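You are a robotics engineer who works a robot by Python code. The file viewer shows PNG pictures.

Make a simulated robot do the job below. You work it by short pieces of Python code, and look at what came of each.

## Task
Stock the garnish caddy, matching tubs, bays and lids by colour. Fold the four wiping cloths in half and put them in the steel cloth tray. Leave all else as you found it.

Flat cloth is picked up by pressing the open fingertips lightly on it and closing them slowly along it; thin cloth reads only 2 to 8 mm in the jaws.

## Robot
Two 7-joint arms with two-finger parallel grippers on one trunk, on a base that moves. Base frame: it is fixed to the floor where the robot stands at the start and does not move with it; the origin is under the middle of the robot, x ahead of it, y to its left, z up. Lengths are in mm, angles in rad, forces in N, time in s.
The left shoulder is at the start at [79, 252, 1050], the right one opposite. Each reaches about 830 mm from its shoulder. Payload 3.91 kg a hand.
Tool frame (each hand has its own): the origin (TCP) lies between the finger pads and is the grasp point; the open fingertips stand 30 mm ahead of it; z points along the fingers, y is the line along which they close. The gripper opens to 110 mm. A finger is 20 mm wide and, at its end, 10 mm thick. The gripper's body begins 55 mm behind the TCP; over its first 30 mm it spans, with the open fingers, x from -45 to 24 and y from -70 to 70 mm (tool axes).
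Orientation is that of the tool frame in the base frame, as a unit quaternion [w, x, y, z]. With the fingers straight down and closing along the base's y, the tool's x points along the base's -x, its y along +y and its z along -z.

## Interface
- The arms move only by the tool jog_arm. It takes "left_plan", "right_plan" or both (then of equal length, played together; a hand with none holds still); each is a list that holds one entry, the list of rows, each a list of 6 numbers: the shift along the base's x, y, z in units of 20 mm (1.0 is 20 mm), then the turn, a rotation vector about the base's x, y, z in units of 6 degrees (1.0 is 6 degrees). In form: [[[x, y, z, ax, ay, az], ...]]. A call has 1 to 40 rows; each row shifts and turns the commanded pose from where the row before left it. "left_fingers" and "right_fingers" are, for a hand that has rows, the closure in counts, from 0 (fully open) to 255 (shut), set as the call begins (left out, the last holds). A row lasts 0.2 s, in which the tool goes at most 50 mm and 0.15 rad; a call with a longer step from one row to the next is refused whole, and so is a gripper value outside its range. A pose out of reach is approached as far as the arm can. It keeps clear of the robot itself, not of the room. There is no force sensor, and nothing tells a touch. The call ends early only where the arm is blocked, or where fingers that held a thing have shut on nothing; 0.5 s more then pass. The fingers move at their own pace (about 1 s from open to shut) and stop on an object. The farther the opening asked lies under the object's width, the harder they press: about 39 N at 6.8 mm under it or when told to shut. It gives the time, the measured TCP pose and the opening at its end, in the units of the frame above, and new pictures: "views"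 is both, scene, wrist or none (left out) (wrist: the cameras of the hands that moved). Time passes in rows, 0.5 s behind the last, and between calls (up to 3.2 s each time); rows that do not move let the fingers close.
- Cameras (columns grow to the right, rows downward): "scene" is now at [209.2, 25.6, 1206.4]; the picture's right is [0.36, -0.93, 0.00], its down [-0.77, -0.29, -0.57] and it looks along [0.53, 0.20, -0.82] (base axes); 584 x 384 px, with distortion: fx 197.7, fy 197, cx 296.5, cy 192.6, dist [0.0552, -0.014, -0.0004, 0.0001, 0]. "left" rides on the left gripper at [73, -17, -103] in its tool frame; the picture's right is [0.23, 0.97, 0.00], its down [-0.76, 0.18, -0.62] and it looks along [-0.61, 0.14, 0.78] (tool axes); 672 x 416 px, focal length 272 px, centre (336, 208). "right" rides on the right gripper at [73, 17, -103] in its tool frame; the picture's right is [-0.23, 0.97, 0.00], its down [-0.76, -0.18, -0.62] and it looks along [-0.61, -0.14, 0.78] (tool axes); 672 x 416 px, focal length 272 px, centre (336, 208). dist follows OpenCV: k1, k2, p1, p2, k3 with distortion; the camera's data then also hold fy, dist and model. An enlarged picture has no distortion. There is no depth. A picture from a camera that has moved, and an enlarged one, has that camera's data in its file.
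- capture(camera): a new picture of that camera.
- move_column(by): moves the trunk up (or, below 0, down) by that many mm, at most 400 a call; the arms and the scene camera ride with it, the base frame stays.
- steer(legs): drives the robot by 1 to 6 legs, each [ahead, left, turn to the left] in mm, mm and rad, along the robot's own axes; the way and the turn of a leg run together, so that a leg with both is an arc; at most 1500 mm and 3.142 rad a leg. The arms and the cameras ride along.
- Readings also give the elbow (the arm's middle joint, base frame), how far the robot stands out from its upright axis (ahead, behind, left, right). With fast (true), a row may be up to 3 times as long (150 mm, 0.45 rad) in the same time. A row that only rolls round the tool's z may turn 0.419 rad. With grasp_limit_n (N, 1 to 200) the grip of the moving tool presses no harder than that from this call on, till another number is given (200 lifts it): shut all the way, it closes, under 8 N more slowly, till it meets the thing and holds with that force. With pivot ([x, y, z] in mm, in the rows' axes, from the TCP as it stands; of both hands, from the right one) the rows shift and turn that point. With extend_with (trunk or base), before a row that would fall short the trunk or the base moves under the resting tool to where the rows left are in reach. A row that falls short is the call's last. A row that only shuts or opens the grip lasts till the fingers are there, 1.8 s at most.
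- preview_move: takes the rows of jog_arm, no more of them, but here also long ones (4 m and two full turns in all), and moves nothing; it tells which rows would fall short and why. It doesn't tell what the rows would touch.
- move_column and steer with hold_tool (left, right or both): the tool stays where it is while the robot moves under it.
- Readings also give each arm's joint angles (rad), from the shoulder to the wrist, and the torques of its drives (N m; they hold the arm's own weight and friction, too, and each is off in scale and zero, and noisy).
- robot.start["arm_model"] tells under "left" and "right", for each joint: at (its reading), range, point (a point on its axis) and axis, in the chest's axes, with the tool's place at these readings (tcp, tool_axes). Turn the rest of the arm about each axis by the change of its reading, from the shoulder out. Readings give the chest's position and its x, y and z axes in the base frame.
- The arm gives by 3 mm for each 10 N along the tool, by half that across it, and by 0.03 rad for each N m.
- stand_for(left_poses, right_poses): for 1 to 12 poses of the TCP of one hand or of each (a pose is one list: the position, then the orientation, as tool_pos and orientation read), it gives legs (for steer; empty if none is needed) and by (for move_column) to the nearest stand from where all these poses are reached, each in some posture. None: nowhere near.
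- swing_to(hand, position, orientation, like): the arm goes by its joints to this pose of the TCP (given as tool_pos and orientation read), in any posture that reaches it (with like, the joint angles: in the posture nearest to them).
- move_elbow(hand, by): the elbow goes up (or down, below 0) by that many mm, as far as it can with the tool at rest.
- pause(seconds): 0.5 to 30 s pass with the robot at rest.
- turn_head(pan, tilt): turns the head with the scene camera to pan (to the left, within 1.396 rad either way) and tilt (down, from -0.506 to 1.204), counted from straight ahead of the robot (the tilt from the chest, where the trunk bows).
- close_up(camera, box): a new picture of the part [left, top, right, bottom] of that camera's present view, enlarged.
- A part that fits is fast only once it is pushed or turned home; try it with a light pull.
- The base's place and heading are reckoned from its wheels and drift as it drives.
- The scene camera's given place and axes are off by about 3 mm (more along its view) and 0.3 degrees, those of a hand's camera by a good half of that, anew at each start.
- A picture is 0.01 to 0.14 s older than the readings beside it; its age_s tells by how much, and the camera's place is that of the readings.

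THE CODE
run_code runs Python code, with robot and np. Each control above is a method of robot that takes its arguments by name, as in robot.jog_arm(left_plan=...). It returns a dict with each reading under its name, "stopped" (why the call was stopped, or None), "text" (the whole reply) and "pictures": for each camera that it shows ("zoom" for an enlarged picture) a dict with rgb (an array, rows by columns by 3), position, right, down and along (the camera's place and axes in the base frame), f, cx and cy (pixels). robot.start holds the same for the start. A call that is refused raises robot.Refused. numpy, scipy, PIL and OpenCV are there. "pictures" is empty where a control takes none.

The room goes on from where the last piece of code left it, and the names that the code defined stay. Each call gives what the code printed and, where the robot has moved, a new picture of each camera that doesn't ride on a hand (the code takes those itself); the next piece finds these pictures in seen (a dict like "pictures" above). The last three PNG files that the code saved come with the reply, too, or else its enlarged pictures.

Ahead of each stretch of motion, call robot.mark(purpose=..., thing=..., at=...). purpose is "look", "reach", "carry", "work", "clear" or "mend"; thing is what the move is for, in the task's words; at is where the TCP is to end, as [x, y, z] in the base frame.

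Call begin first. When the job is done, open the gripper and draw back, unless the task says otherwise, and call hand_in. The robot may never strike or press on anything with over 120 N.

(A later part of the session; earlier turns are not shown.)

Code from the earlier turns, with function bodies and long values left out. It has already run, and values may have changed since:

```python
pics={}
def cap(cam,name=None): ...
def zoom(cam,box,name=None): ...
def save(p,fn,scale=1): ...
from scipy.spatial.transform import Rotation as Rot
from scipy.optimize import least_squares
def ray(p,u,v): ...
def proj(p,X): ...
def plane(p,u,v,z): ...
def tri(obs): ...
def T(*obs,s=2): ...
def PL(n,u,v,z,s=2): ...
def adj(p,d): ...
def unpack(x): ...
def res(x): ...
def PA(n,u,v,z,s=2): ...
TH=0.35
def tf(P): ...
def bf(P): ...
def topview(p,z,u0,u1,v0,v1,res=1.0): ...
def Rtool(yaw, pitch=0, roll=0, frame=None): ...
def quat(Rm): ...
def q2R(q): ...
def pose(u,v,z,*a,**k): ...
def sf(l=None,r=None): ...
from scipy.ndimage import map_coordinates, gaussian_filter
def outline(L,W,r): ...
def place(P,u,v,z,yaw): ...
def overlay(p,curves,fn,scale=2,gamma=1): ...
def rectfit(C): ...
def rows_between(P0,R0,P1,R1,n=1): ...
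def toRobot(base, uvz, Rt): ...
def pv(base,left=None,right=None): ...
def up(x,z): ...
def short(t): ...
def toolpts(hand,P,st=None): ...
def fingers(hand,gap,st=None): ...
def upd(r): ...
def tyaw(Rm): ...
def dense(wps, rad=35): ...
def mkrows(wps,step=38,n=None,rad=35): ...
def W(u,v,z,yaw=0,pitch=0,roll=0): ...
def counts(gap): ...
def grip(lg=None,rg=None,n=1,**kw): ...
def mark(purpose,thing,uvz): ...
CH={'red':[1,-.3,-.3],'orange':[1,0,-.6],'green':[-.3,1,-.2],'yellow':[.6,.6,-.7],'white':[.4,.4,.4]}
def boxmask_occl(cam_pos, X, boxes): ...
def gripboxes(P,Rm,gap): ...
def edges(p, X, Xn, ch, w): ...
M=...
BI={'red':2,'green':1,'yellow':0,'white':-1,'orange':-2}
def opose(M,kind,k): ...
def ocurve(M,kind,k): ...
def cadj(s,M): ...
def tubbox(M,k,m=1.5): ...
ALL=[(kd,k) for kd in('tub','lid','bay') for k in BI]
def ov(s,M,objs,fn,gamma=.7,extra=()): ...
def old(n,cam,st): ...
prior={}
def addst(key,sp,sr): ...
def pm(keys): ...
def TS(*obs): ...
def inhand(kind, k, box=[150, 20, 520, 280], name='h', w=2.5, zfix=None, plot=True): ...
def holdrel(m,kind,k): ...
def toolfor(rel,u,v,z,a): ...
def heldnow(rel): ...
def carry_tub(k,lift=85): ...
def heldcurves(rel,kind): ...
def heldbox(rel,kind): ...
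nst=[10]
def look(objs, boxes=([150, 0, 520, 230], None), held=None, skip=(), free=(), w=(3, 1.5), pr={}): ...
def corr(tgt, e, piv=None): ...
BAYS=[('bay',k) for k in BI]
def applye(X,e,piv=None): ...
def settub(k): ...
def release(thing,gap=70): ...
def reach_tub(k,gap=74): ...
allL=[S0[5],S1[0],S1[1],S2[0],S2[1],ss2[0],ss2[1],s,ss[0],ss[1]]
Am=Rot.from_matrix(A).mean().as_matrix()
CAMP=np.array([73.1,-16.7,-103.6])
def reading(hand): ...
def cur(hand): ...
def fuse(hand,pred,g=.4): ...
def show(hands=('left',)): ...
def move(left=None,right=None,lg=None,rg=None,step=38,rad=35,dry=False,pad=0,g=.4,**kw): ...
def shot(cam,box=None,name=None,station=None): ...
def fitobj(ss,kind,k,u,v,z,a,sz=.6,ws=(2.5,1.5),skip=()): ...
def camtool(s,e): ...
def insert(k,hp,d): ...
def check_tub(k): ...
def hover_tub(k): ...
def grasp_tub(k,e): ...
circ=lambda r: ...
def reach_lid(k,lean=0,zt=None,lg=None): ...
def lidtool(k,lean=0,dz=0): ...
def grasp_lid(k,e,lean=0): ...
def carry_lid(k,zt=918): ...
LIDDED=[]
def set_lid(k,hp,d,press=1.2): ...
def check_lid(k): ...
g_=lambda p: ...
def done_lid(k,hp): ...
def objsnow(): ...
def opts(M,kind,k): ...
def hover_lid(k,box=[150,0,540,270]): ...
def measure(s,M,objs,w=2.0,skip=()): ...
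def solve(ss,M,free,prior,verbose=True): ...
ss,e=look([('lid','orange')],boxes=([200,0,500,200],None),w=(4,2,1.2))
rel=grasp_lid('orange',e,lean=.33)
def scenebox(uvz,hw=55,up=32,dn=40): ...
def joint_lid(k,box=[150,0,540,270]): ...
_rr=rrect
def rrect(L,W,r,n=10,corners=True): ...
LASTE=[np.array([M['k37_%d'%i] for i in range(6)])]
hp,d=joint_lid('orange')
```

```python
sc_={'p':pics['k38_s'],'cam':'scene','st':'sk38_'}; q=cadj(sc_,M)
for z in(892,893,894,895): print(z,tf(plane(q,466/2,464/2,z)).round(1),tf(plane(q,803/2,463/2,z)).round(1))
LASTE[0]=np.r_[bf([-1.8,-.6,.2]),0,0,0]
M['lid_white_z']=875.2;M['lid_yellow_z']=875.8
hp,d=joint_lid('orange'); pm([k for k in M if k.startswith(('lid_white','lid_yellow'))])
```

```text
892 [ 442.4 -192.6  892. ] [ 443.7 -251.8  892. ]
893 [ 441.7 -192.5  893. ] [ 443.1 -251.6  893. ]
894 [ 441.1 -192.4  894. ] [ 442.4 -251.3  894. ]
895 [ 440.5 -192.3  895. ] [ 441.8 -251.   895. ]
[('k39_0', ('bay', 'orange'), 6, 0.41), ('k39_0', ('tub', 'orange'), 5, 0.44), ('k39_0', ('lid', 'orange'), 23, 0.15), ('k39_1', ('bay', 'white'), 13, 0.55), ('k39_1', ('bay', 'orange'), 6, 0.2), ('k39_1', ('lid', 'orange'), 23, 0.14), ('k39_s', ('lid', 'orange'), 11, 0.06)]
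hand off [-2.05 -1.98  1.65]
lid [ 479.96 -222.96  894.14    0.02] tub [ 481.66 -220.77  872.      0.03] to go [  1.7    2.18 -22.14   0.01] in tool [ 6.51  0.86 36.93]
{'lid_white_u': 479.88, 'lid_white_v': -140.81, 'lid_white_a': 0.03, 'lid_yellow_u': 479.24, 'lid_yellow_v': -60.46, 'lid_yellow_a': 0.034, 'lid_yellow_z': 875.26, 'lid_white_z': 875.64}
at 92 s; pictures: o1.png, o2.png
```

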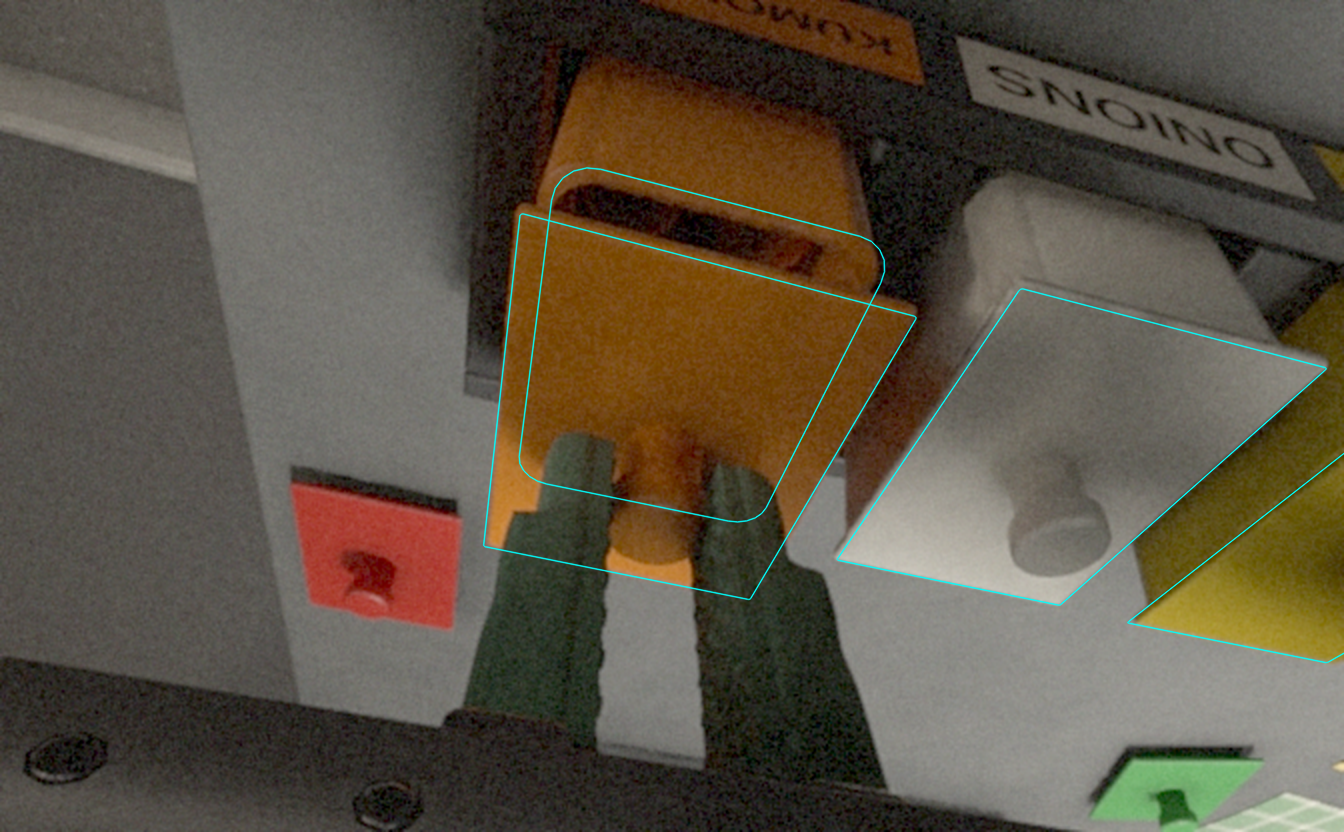

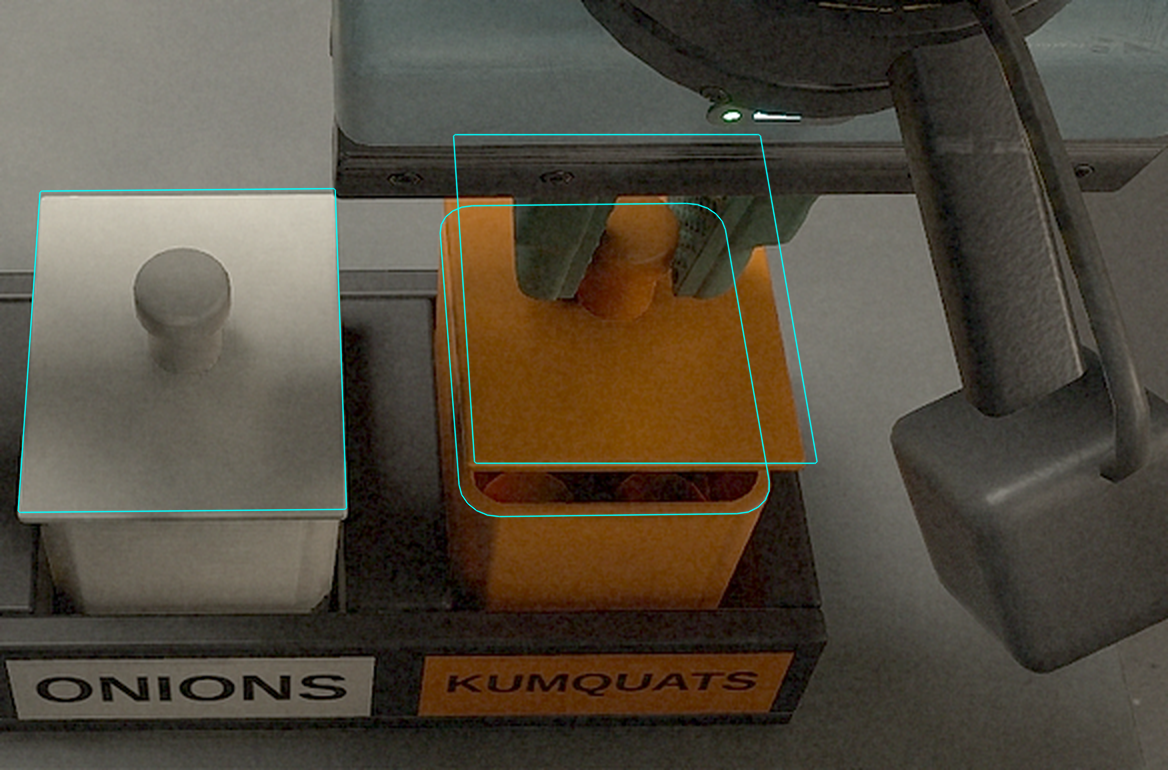

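```python
sw_={'p':pics['k39_0'],'cam':'left','st':'k39_'}; p=sw_['p']; sw_['R']=Rot.from_matrix(np.stack([p['right'],p['down'],p['along']],1)@Am.T).as_matrix(); sw_['P']=p['position']-sw_['R']@CAMP
def loc(s,pts,z,o):
    q=cadj(s,M); X=np.array([tf(plane(q,u/2,v/2,z)) for u,v in pts])[:,:2]-o[:2]; c,s_=np.cos(o[3]),np.sin(o[3]); return np.c_[c*X[:,0]+s_*X[:,1],-s_*X[:,0]+c*X[:,1]].round(1)
tb=np.array(opose(M,'tub','orange'))
print('wrist inner near',loc(sw_,[(600,186),(700,211),(810,240)],872.2,tb),'sides',loc(sw_,[(538,200),(877,275)],872.2,tb))
print('ref h2 inner',loc({**sw_,'p':pics['h2'],'st':None,'R':allL[7]['R'],'P':allL[7]['P']},[(700,275),(700,304)],872.2,tb))
zc=shot('scene',[300,185,360,225],'oz','sk39_'); save(g_(zc['p']),'o2.png',2)
zw=shot('left',[240,30,460,160],'ow','k39_'); save(g_(zw['p']),'o1.png',2)
```

```text
wrist inner near [[-34.5 -21.5]
 [-34.5  -4.9]
 [-34.4  14.1]] sides [[-29.6 -31.1]
 [-31.4  27.5]]
ref h2 inner [[-35.7  -7. ]
 [-32.2  -6.1]]
at 92 s; pictures: o2.png, o1.png
```

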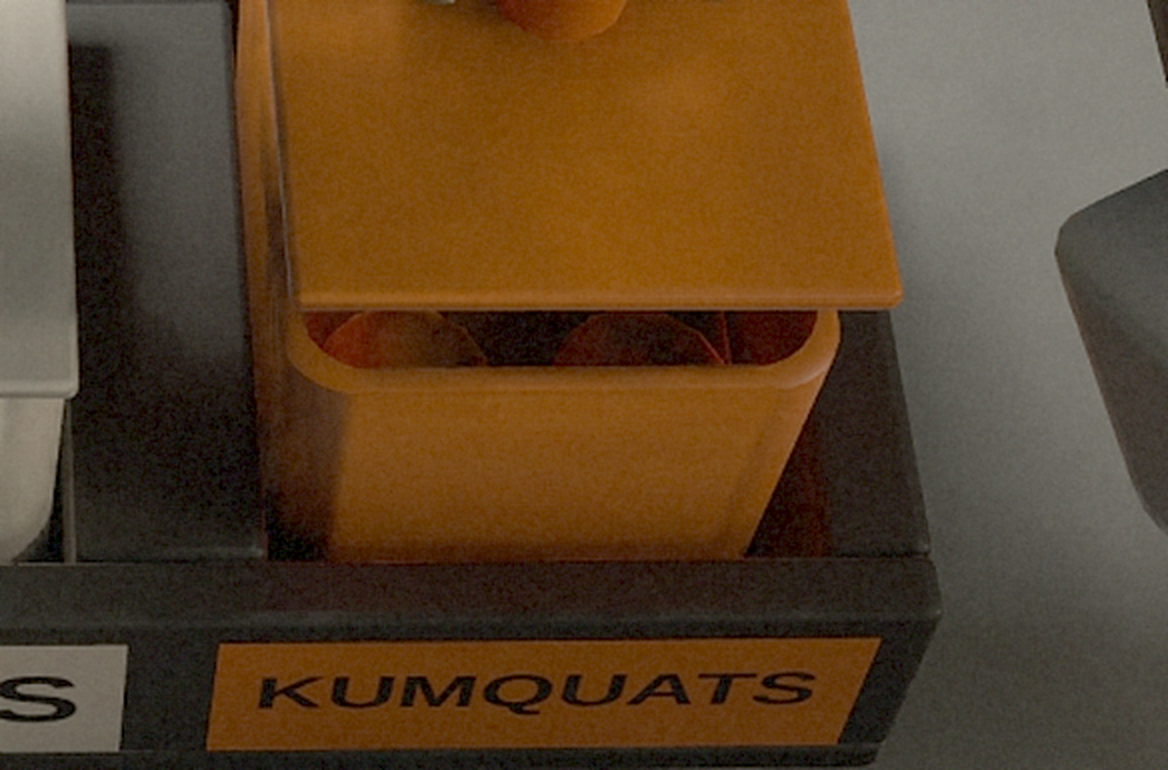

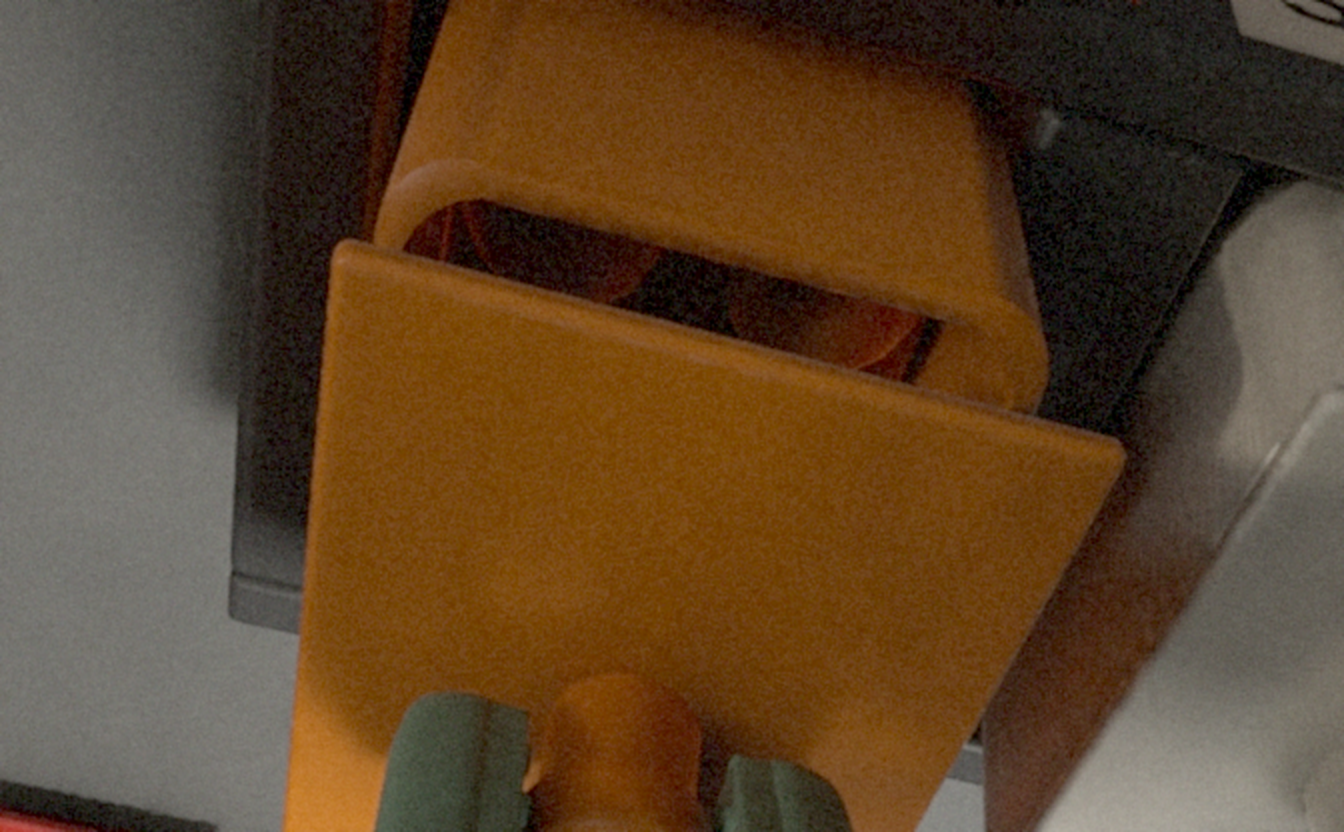

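```python
P,Rm=cur('left'); Rz=Rot.from_euler('z',.008).as_matrix()
move(left=[(P+bf([1.2,.6,-10.5]),Rz@Rm)],step=6,g=0)
LASTE[0]=np.r_[bf([-1.8,-.6,.5]),0,0,0]
hp,d=joint_lid('orange')
key='k%d_'%nst[0]
zc=shot('scene',[300,185,360,225],'oz','s'+key); save(g_(zc['p']),'o2.png',2)
zw=shot('left',[240,30,460,160],'ow',key); save(g_(zw['p']),'o1.png',2)
```

```text
left t=92.7 uvz [ 478.5 -221.4  918.6] rotvec [0.009, -0.33, 0.039] gap 16.6 elbow [ 514.   63. 1154.] tq [16.83, 2.6, 7.48, -2.74, -0.39, 0.13]
[('k40_0', ('bay', 'orange'), 6, 0.14), ('k40_0', ('lid', 'orange'), 22, 0.2), ('k40_1', ('bay', 'orange'), 7, 0.21), ('k40_1', ('lid', 'orange'), 22, 0.14), ('k40_s', ('lid', 'orange'), 11, 0.14)]
hand off [-2.13 -1.69  1.2 ]
lid [ 481.81 -221.32  883.61    0.03] tub [ 481.66 -220.77  872.      0.03] to go [ -0.15   0.54 -11.6    0.  ] in tool [ 6.78  0.77 36.08]
at 93 s; pictures: scene, o2.png, o1.png
```

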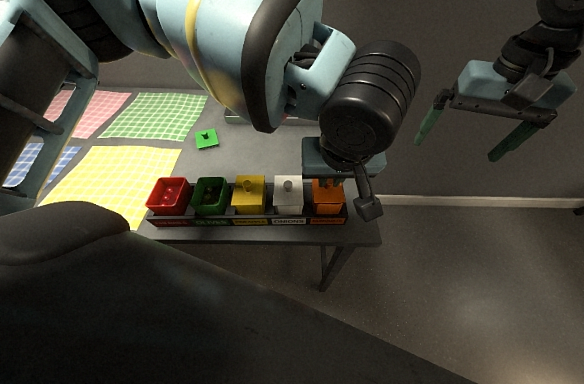

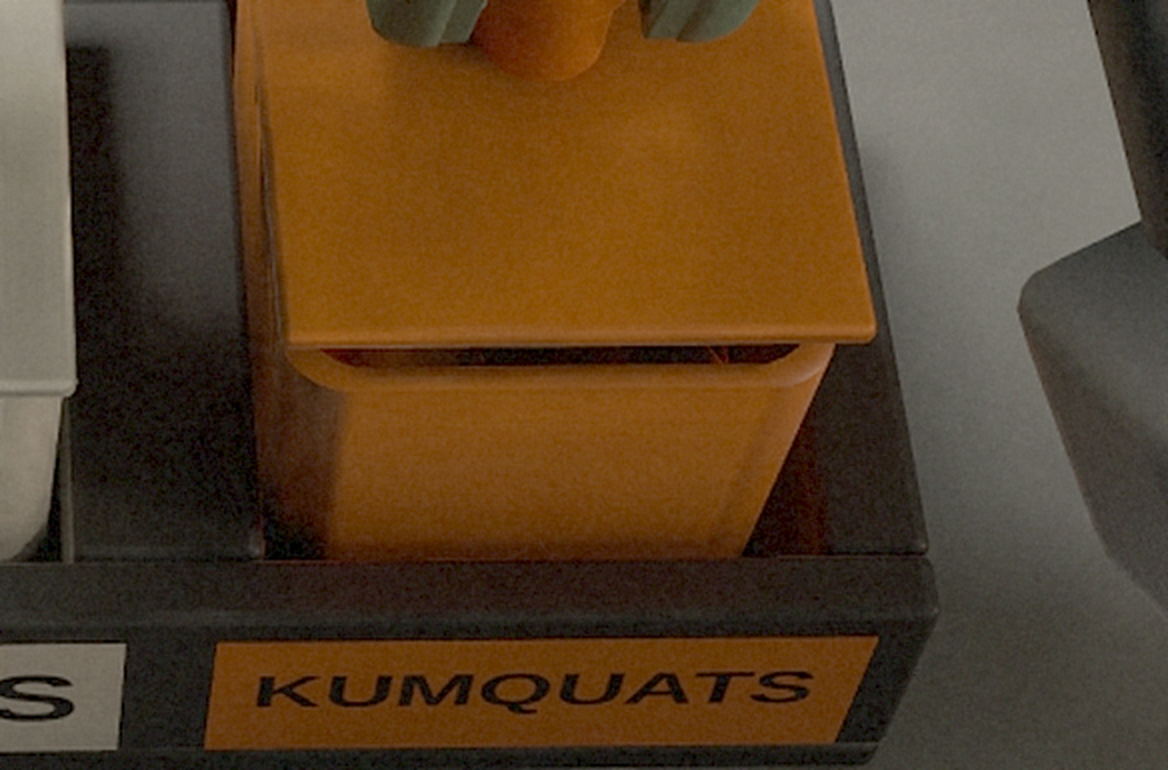

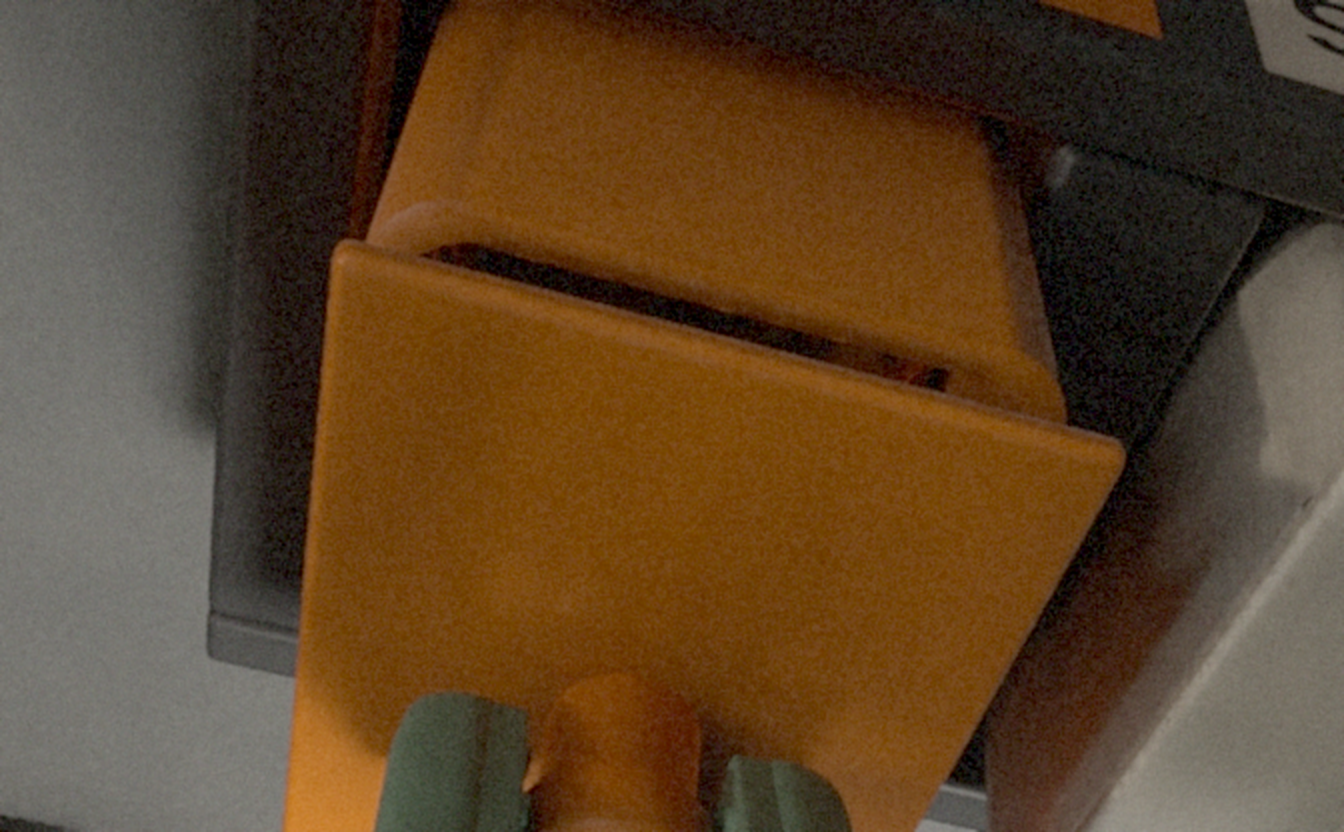

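```python
tb=np.array(opose(M,'tub','orange'))
print('wrist inner near',loc(zw,[(500,250),(700,304),(880,354)],872.0,tb),'sides',loc(zw,[(366,243),(1065,415)],872.0,tb))
for z in(880.6,881.6): print('wrist lid lower near edge',z,loc(zw,[(345,238),(700,331),(1118,438)],z,tb))
print('scene inner near',loc(zc,[(400,365),(560,364),(720,363)],872.0,tb),'right side',loc(zc,[(833,345)],872.,tb))
for z in(880.6,881.6): print('scene lid lower near edge',z,loc(zc,[(288,347),(560,345),(874,343)],z,tb))
```

```text
wrist inner near [[-34.7 -19.4]
 [-34.5  -3.5]
 [-34.3  11.3]] sides [[-32.5 -29.4]
 [-33.2  27.5]]
wrist lid lower near edge 880.6 [[-37.7 -30.3]
 [-37.6  -4.1]
 [-37.7  28.9]]
wrist lid lower near edge 881.6 [[-38.4 -30.2]
 [-38.2  -4.3]
 [-38.3  28.5]]
scene inner near [[-34.2  17.1]
 [-34.3   0.6]
 [-34.5 -15.8]] right side [[-32.5 -27.8]]
scene lid lower near edge 880.6 [[-37.2  29.4]
 [-37.4   2.1]
 [-37.6 -29.5]]
scene lid lower near edge 881.6 [[-37.8  29.5]
 [-38.    2.3]
 [-38.2 -29.2]]
at 93 s; pictures: none, as the robot has not moved
```

```python
def final_down(du,dv,dz,da=0):
    P,Rm=cur('left'); R1=Rot.from_euler('z',da).as_matrix()@Rm; t=(P+bf([du,dv,dz]),R1)
    move(left=[(P+bf([du,dv,-1]),R1),t],step=4,rad=1,g=0); print('held up by',tf(reading('left')[0]-t[0]).round(1))
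final_down(-.9,.1,-9.8)
hp=check_lid('orange')
```

```text
left t=94.1 uvz [ 477.  -221.5  910.7] rotvec [0.004, -0.333, 0.042] gap 16.6 elbow [ 515.   63. 1149.] tq [14.51, 1.96, 6.02, -2.04, -0.1, 0.35]
held up by [ 0.2 -0.1  2.1]
[('k41_0', ('bay', 'white'), 15, 0.12), ('k41_0', ('bay', 'orange'), 6, 0.3), ('k41_0', ('lid', 'yellow'), 10, 0.08), ('k41_0', ('lid', 'white'), 30, 0.17), ('k41_1', ('bay', 'yellow'), 10, 0.21), ('k41_1', ('bay', 'white'), 14, 0.4), ('k41_1', ('bay', 'orange'), 7, 0.14), ('k41_1', ('tub', 'green'), 5, 0.28), ('k41_1', ('lid', 'yellow'), 21, 0.23), ('k41_1', ('lid', 'white'), 30, 0.14)]
hand truly off by (uvz) [-1.96 -1.2   0.41] deg [ 0.22 -0.16  0.09]
[('k41_0', ('lid', 'orange'), 21, 0.1)]
lid [ 481.28 -221.41  875.74    0.04] tub [ 481.66 -220.77  872.      0.03]
at 94 s; pictures: scene, o1.png, o2.png
```

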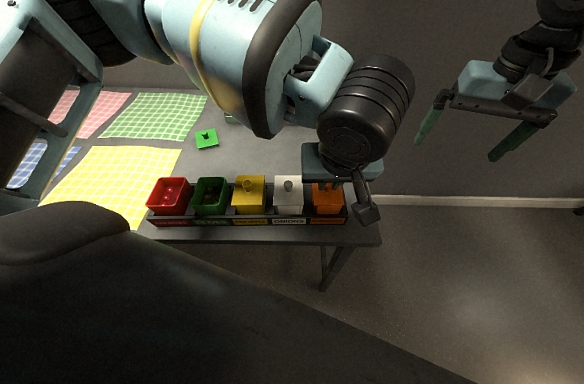

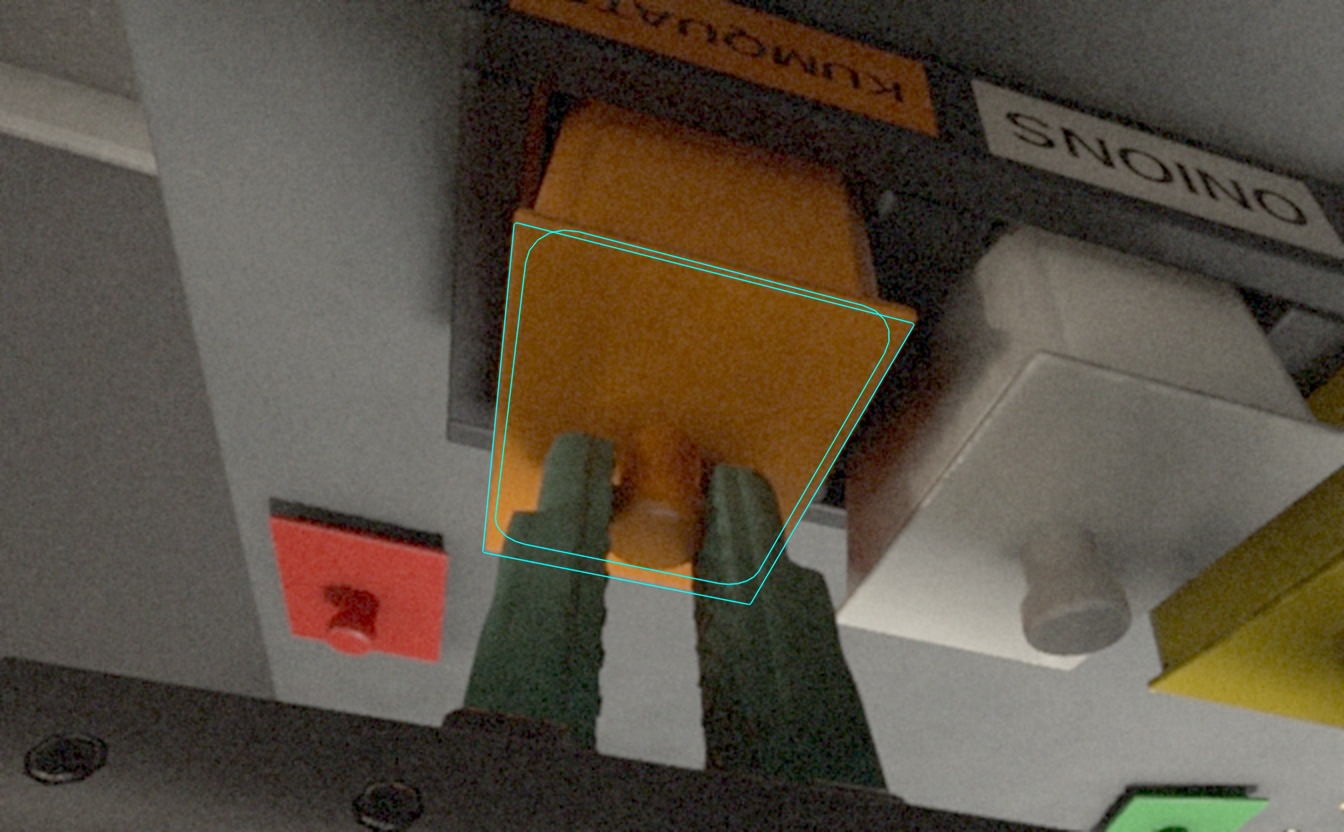

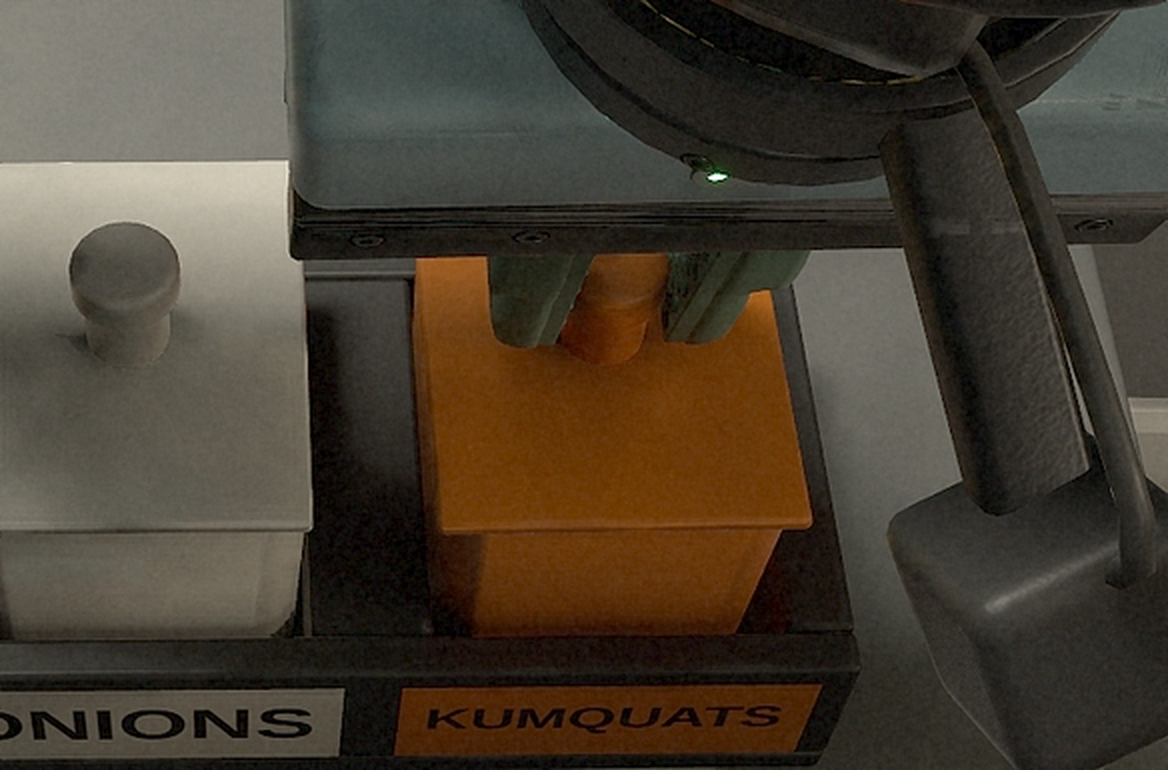

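```python
hp[2]=875.5; done_lid('orange',hp)
def carry_lid(k,zt=918,hov=13,bias=(0,0)):
    u,v,z,a=opose(M,'tub',k); P,Rm=cur('left'); tgt=toolfor(rel,u+bias[0],v+bias[1],z+hov,a); mark('carry',k+' lid',tf(tgt[0])-[0,0,hov-3])
    dz=zt-(z+hov); top=tgt[0]+[0,0,dz]; dd=np.linalg.norm(top[:2]-P[:2]); fr_=min(.8,(dd-130)/dd if k=='red' else 115/dd); f=top[:2]+(P[:2]-top[:2])*fr_
    from scipy.spatial.transform import Slerp
    Rf=Slerp([0,1],Rot.from_matrix([Rm,tgt[1]]))(1-fr_).as_matrix()
    return move(left=[(P+[0,0,50],Rm),(np.r_[f,top[2]],Rf),(top,tgt[1]),tgt],rad=20,step=36)
r=reach_lid('red',zt=948)
ss,e=look([('lid','red'),('lid','green')],boxes=([200,0,500,200],None),w=(4,2,1.2))
assert np.abs(e[:2]).max()<4.5
rel=grasp_lid('red',e)
r=carry_lid('red',zt=918,bias=(-1.2,-.5))
LASTE[0]=np.r_[bf([1.2,.55,.1]),0,0,0]
hp,d=joint_lid('red')
```

```text
left t=95.1 uvz [ 476.9 -221.3  908.5] rotvec [0.004, -0.333, 0.042] gap 37.4 elbow [ 516.   62. 1148.] tq [17.07, 2.01, 7.71, -2.66, -0.27, 0.05]
left t=97.4 uvz [ 655.2 -294.6  872.7] rotvec [0.004, -0.001, 0.014] gap 37.4 elbow [ 510.  -23. 1077.] tq [23.95, 2.1, 6.28, -1.94, -0.11, 0.27]
[('k42_0', ('lid', 'red'), 28, 0.1), ('k42_1', ('lid', 'red'), 28, 0.14)]
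hand truly off by (uvz) [-2.21 -2.13 -0.77] deg [-0.03 -0.03  0.03]
left t=98.6 uvz [ 657.3 -292.5  842. ] rotvec [-0.004, -0.001, 0.014] gap 34.6 elbow [ 512.  -21. 1060.] tq [22.84, 1.63, 6.58, -1.63, -0.04, 0.3]
left t=100.0 uvz [ 657.3 -292.7  842.1] rotvec [-0.004, -0.001, 0.012] gap 16.6 elbow [ 512.  -21. 1059.] tq [23.25, 1.38, 6.45, -1.81, -0.03, 0.21]
[('g', ('lid', 'red'), 23, 0.09)]
lid [ 654.51 -293.98  807.31    0.01] in tool [ 0.35  0.68 34.02]
left t=103.8 uvz [471.1 105.3 920.3] rotvec [-0.006, 0.001, 0.022] gap 16.6 elbow [ 354.  388. 1062.] tq [7.67, -1.53, 6.34, -1.95, -0.04, 0.26]
[('k43_0', ('lid', 'red'), 21, 0.32), ('k43_1', ('bay', 'red'), 6, 0.56), ('k43_1', ('lid', 'red'), 20, 0.2), ('k43_s', ('bay', 'red'), 10, 0.33), ('k43_s', ('lid', 'red'), 24, 0.25)]
hand off [1.01 0.81 0.89]
lid [471.89 106.93 886.63   0.03] tub [472.46 105.51 873.1    0.02] to go [  0.57  -1.42 -13.53  -0.01] in tool [ 0.06  0.61 34.65]
at 104 s; pictures: scene, o1.png, o2.png
```

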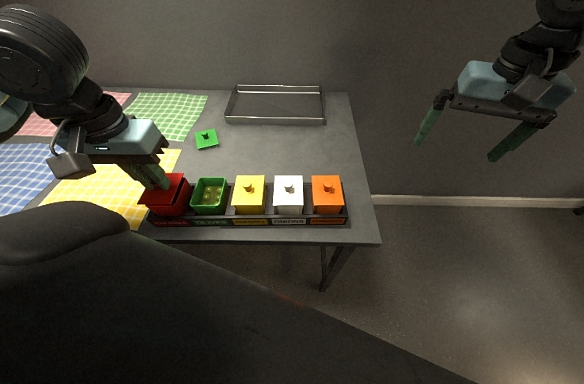

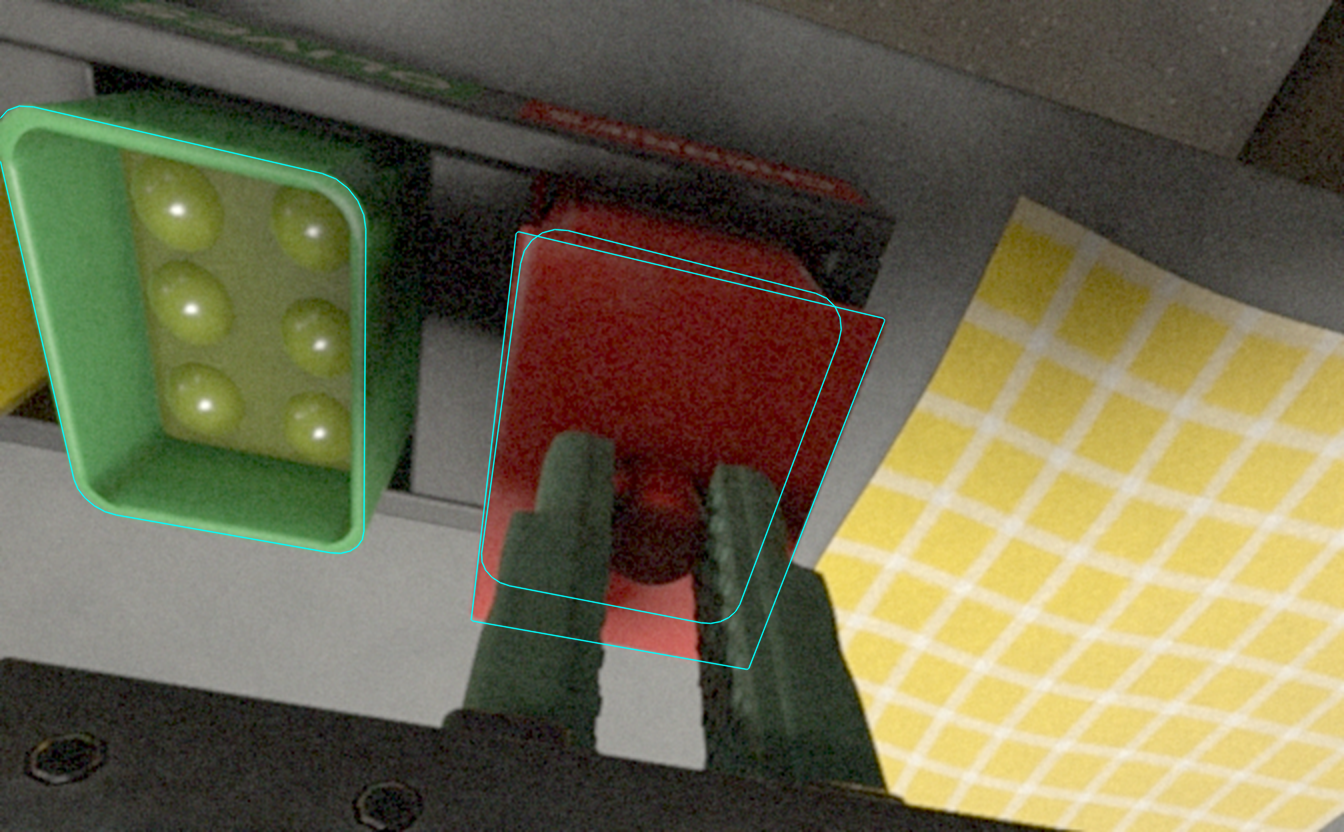

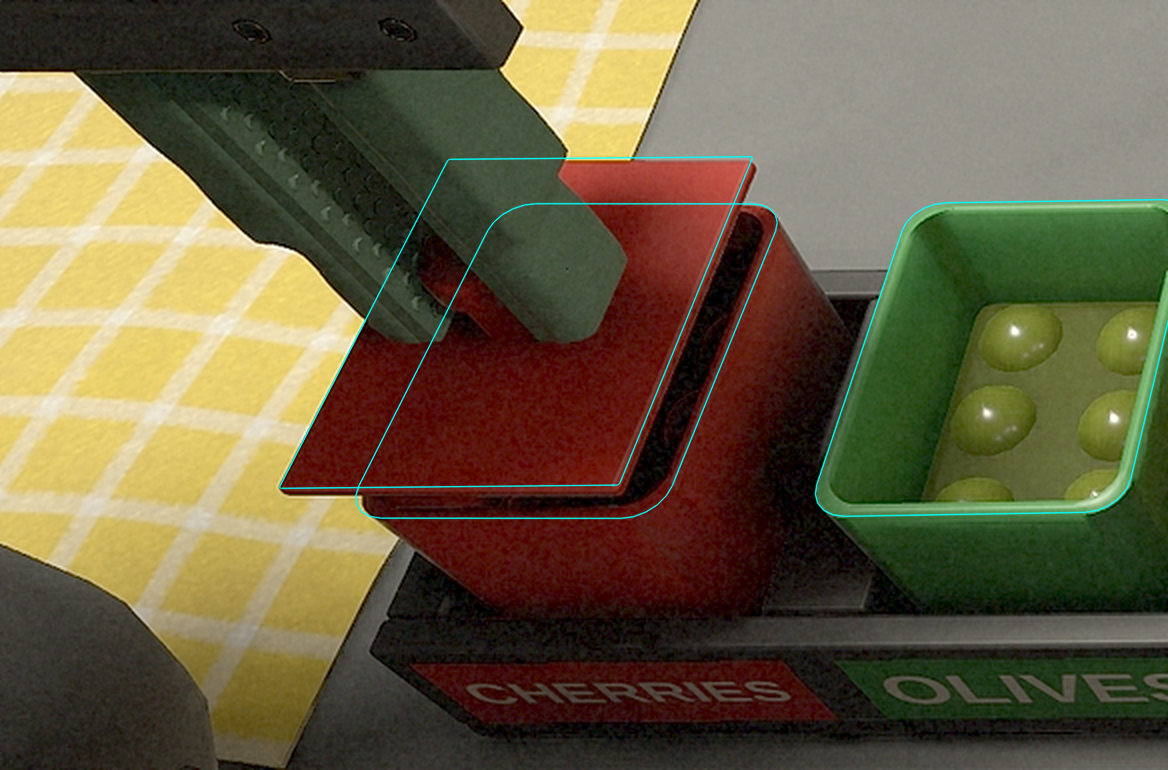

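```python
final_down(.3,-1.3,-12.3,-.005)
hp=check_lid('red')
```

```text
left t=104.9 uvz [471.9 103.2 909.6] rotvec [-0.006, 0.001, 0.022] gap 16.6 elbow [ 356.  388. 1061.] tq [6.02, -1.13, 5.69, -1.52, -0.06, 0.28]
held up by [ 0.2 -0.2  1.7]
[('k44_0', ('bay', 'red'), 5, 0.29), ('k44_0', ('bay', 'green'), 19, 0.22), ('k44_0', ('tub', 'green'), 35, 0.11), ('k44_1', ('bay', 'red'), 6, 0.27), ('k44_1', ('bay', 'green'), 19, 0.22), ('k44_1', ('tub', 'green'), 40, 0.17), ('k44_1', ('lid', 'yellow'), 21, 0.11)]
hand truly off by (uvz) [0.86 0.72 0.83] deg [-0.04 -0.   -0.07]
[('k44_0', ('lid', 'red'), 21, 0.17)]
lid [472.96 104.54 875.64   0.02] tub [472.46 105.51 873.1    0.02]
at 105 s; pictures: scene, o1.png, o2.png
```

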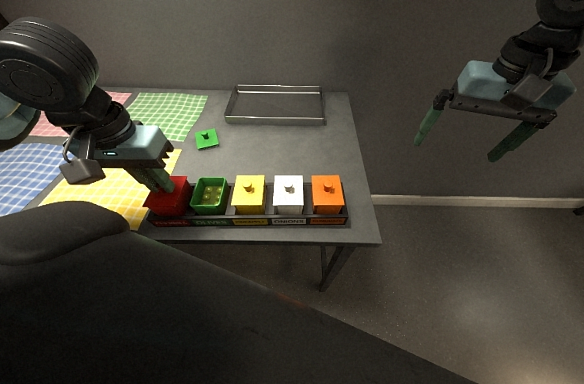

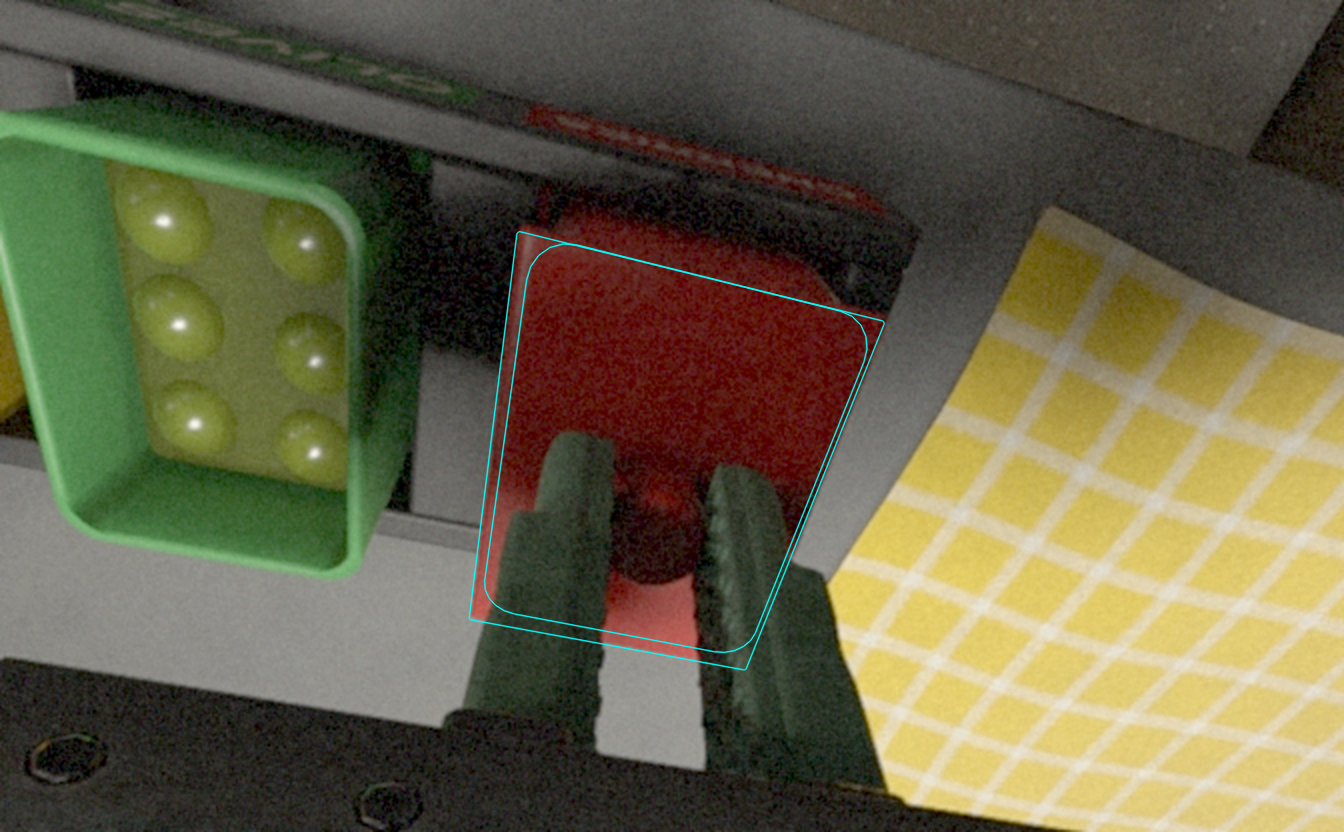

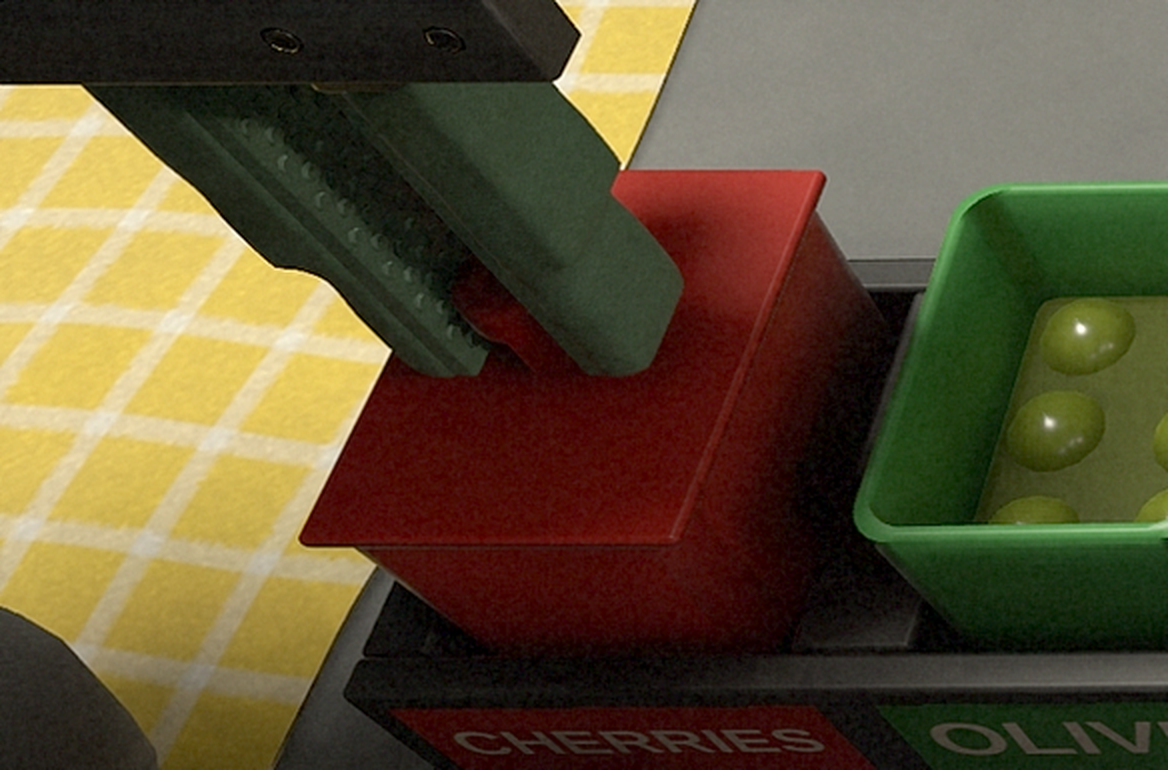

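```python
done_lid('red',hp)
r=reach_lid('green',zt=948)
ss,e=look([('lid','green')],boxes=([200,0,500,200],None),w=(4,2,1.2)); Sg=ss
assert np.abs(e[:2]).max()<4.5
rel=grasp_lid('green',e)
r=carry_lid('green',zt=918,bias=(-.6,-.8))
LASTE[0]=np.r_[bf([.45,.5,.5]),0,0,0]
hp,d=joint_lid('green')
```

```text
left t=105.5 uvz [471.9 103.2 908.3] rotvec [-0.006, 0.001, 0.022] gap 37.4 elbow [ 355.  388. 1060.] tq [6.94, -1.56, 6.24, -2.14, -0.01, 0.2]
left t=107.9 uvz [713.  115.8 873.6] rotvec [0.002, 0.002, 0.391] gap 37.4 elbow [ 462.  295. 1074.] tq [16.49, -0.57, 8.52, -1.61, -0.13, 0.3]
[('k45_0', ('lid', 'green'), 28, 0.08), ('k45_1', ('lid', 'green'), 28, 0.17)]
hand truly off by (uvz) [ 0.14 -1.98  0.64] deg [-0.   -0.06  0.01]
left t=109.2 uvz [712.6 117.2 841.2] rotvec [0.004, 0.001, 0.391] gap 34.6 elbow [ 463.  295. 1063.] tq [16.31, -0.79, 8.38, -1.13, -0.03, 0.18]
left t=110.5 uvz [712.5 117.1 841.2] rotvec [0.004, 0.001, 0.391] gap 16.6 elbow [ 463.  295. 1063.] tq [16.3, 0.12, 8.14, -1.52, -0.01, 0.22]
[('g', ('lid', 'green'), 22, 0.05)]
lid [711.8  116.52 807.56   0.39] in tool [ 0.58  0.81 34.41]
left t=113.3 uvz [474.8  21.1 919.7] rotvec [0.003, 0.004, 0.047] gap 16.6 elbow [ 434.  326. 1090.] tq [11.05, -0.24, 6.74, -1.99, -0.04, 0.23]
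[('k46_0', ('bay', 'green'), 10, 0.05), ('k46_0', ('lid', 'green'), 19, 0.13), ('k46_1', ('bay', 'green'), 11, 0.25), ('k46_1', ('lid', 'green'), 20, 0.18), ('k46_s', ('bay', 'green'), 12, 0.29), ('k46_s', ('lid', 'green'), 26, 0.2)]
hand off [1.06 0.98 0.54]
lid [475.04  22.55 886.32   0.04] tub [475.41  22.29 872.42   0.04] to go [  0.37  -0.26 -13.9   -0.  ] in tool [ 0.7   0.36 34.27]
at 113 s; pictures: scene, o1.png, o2.png
```

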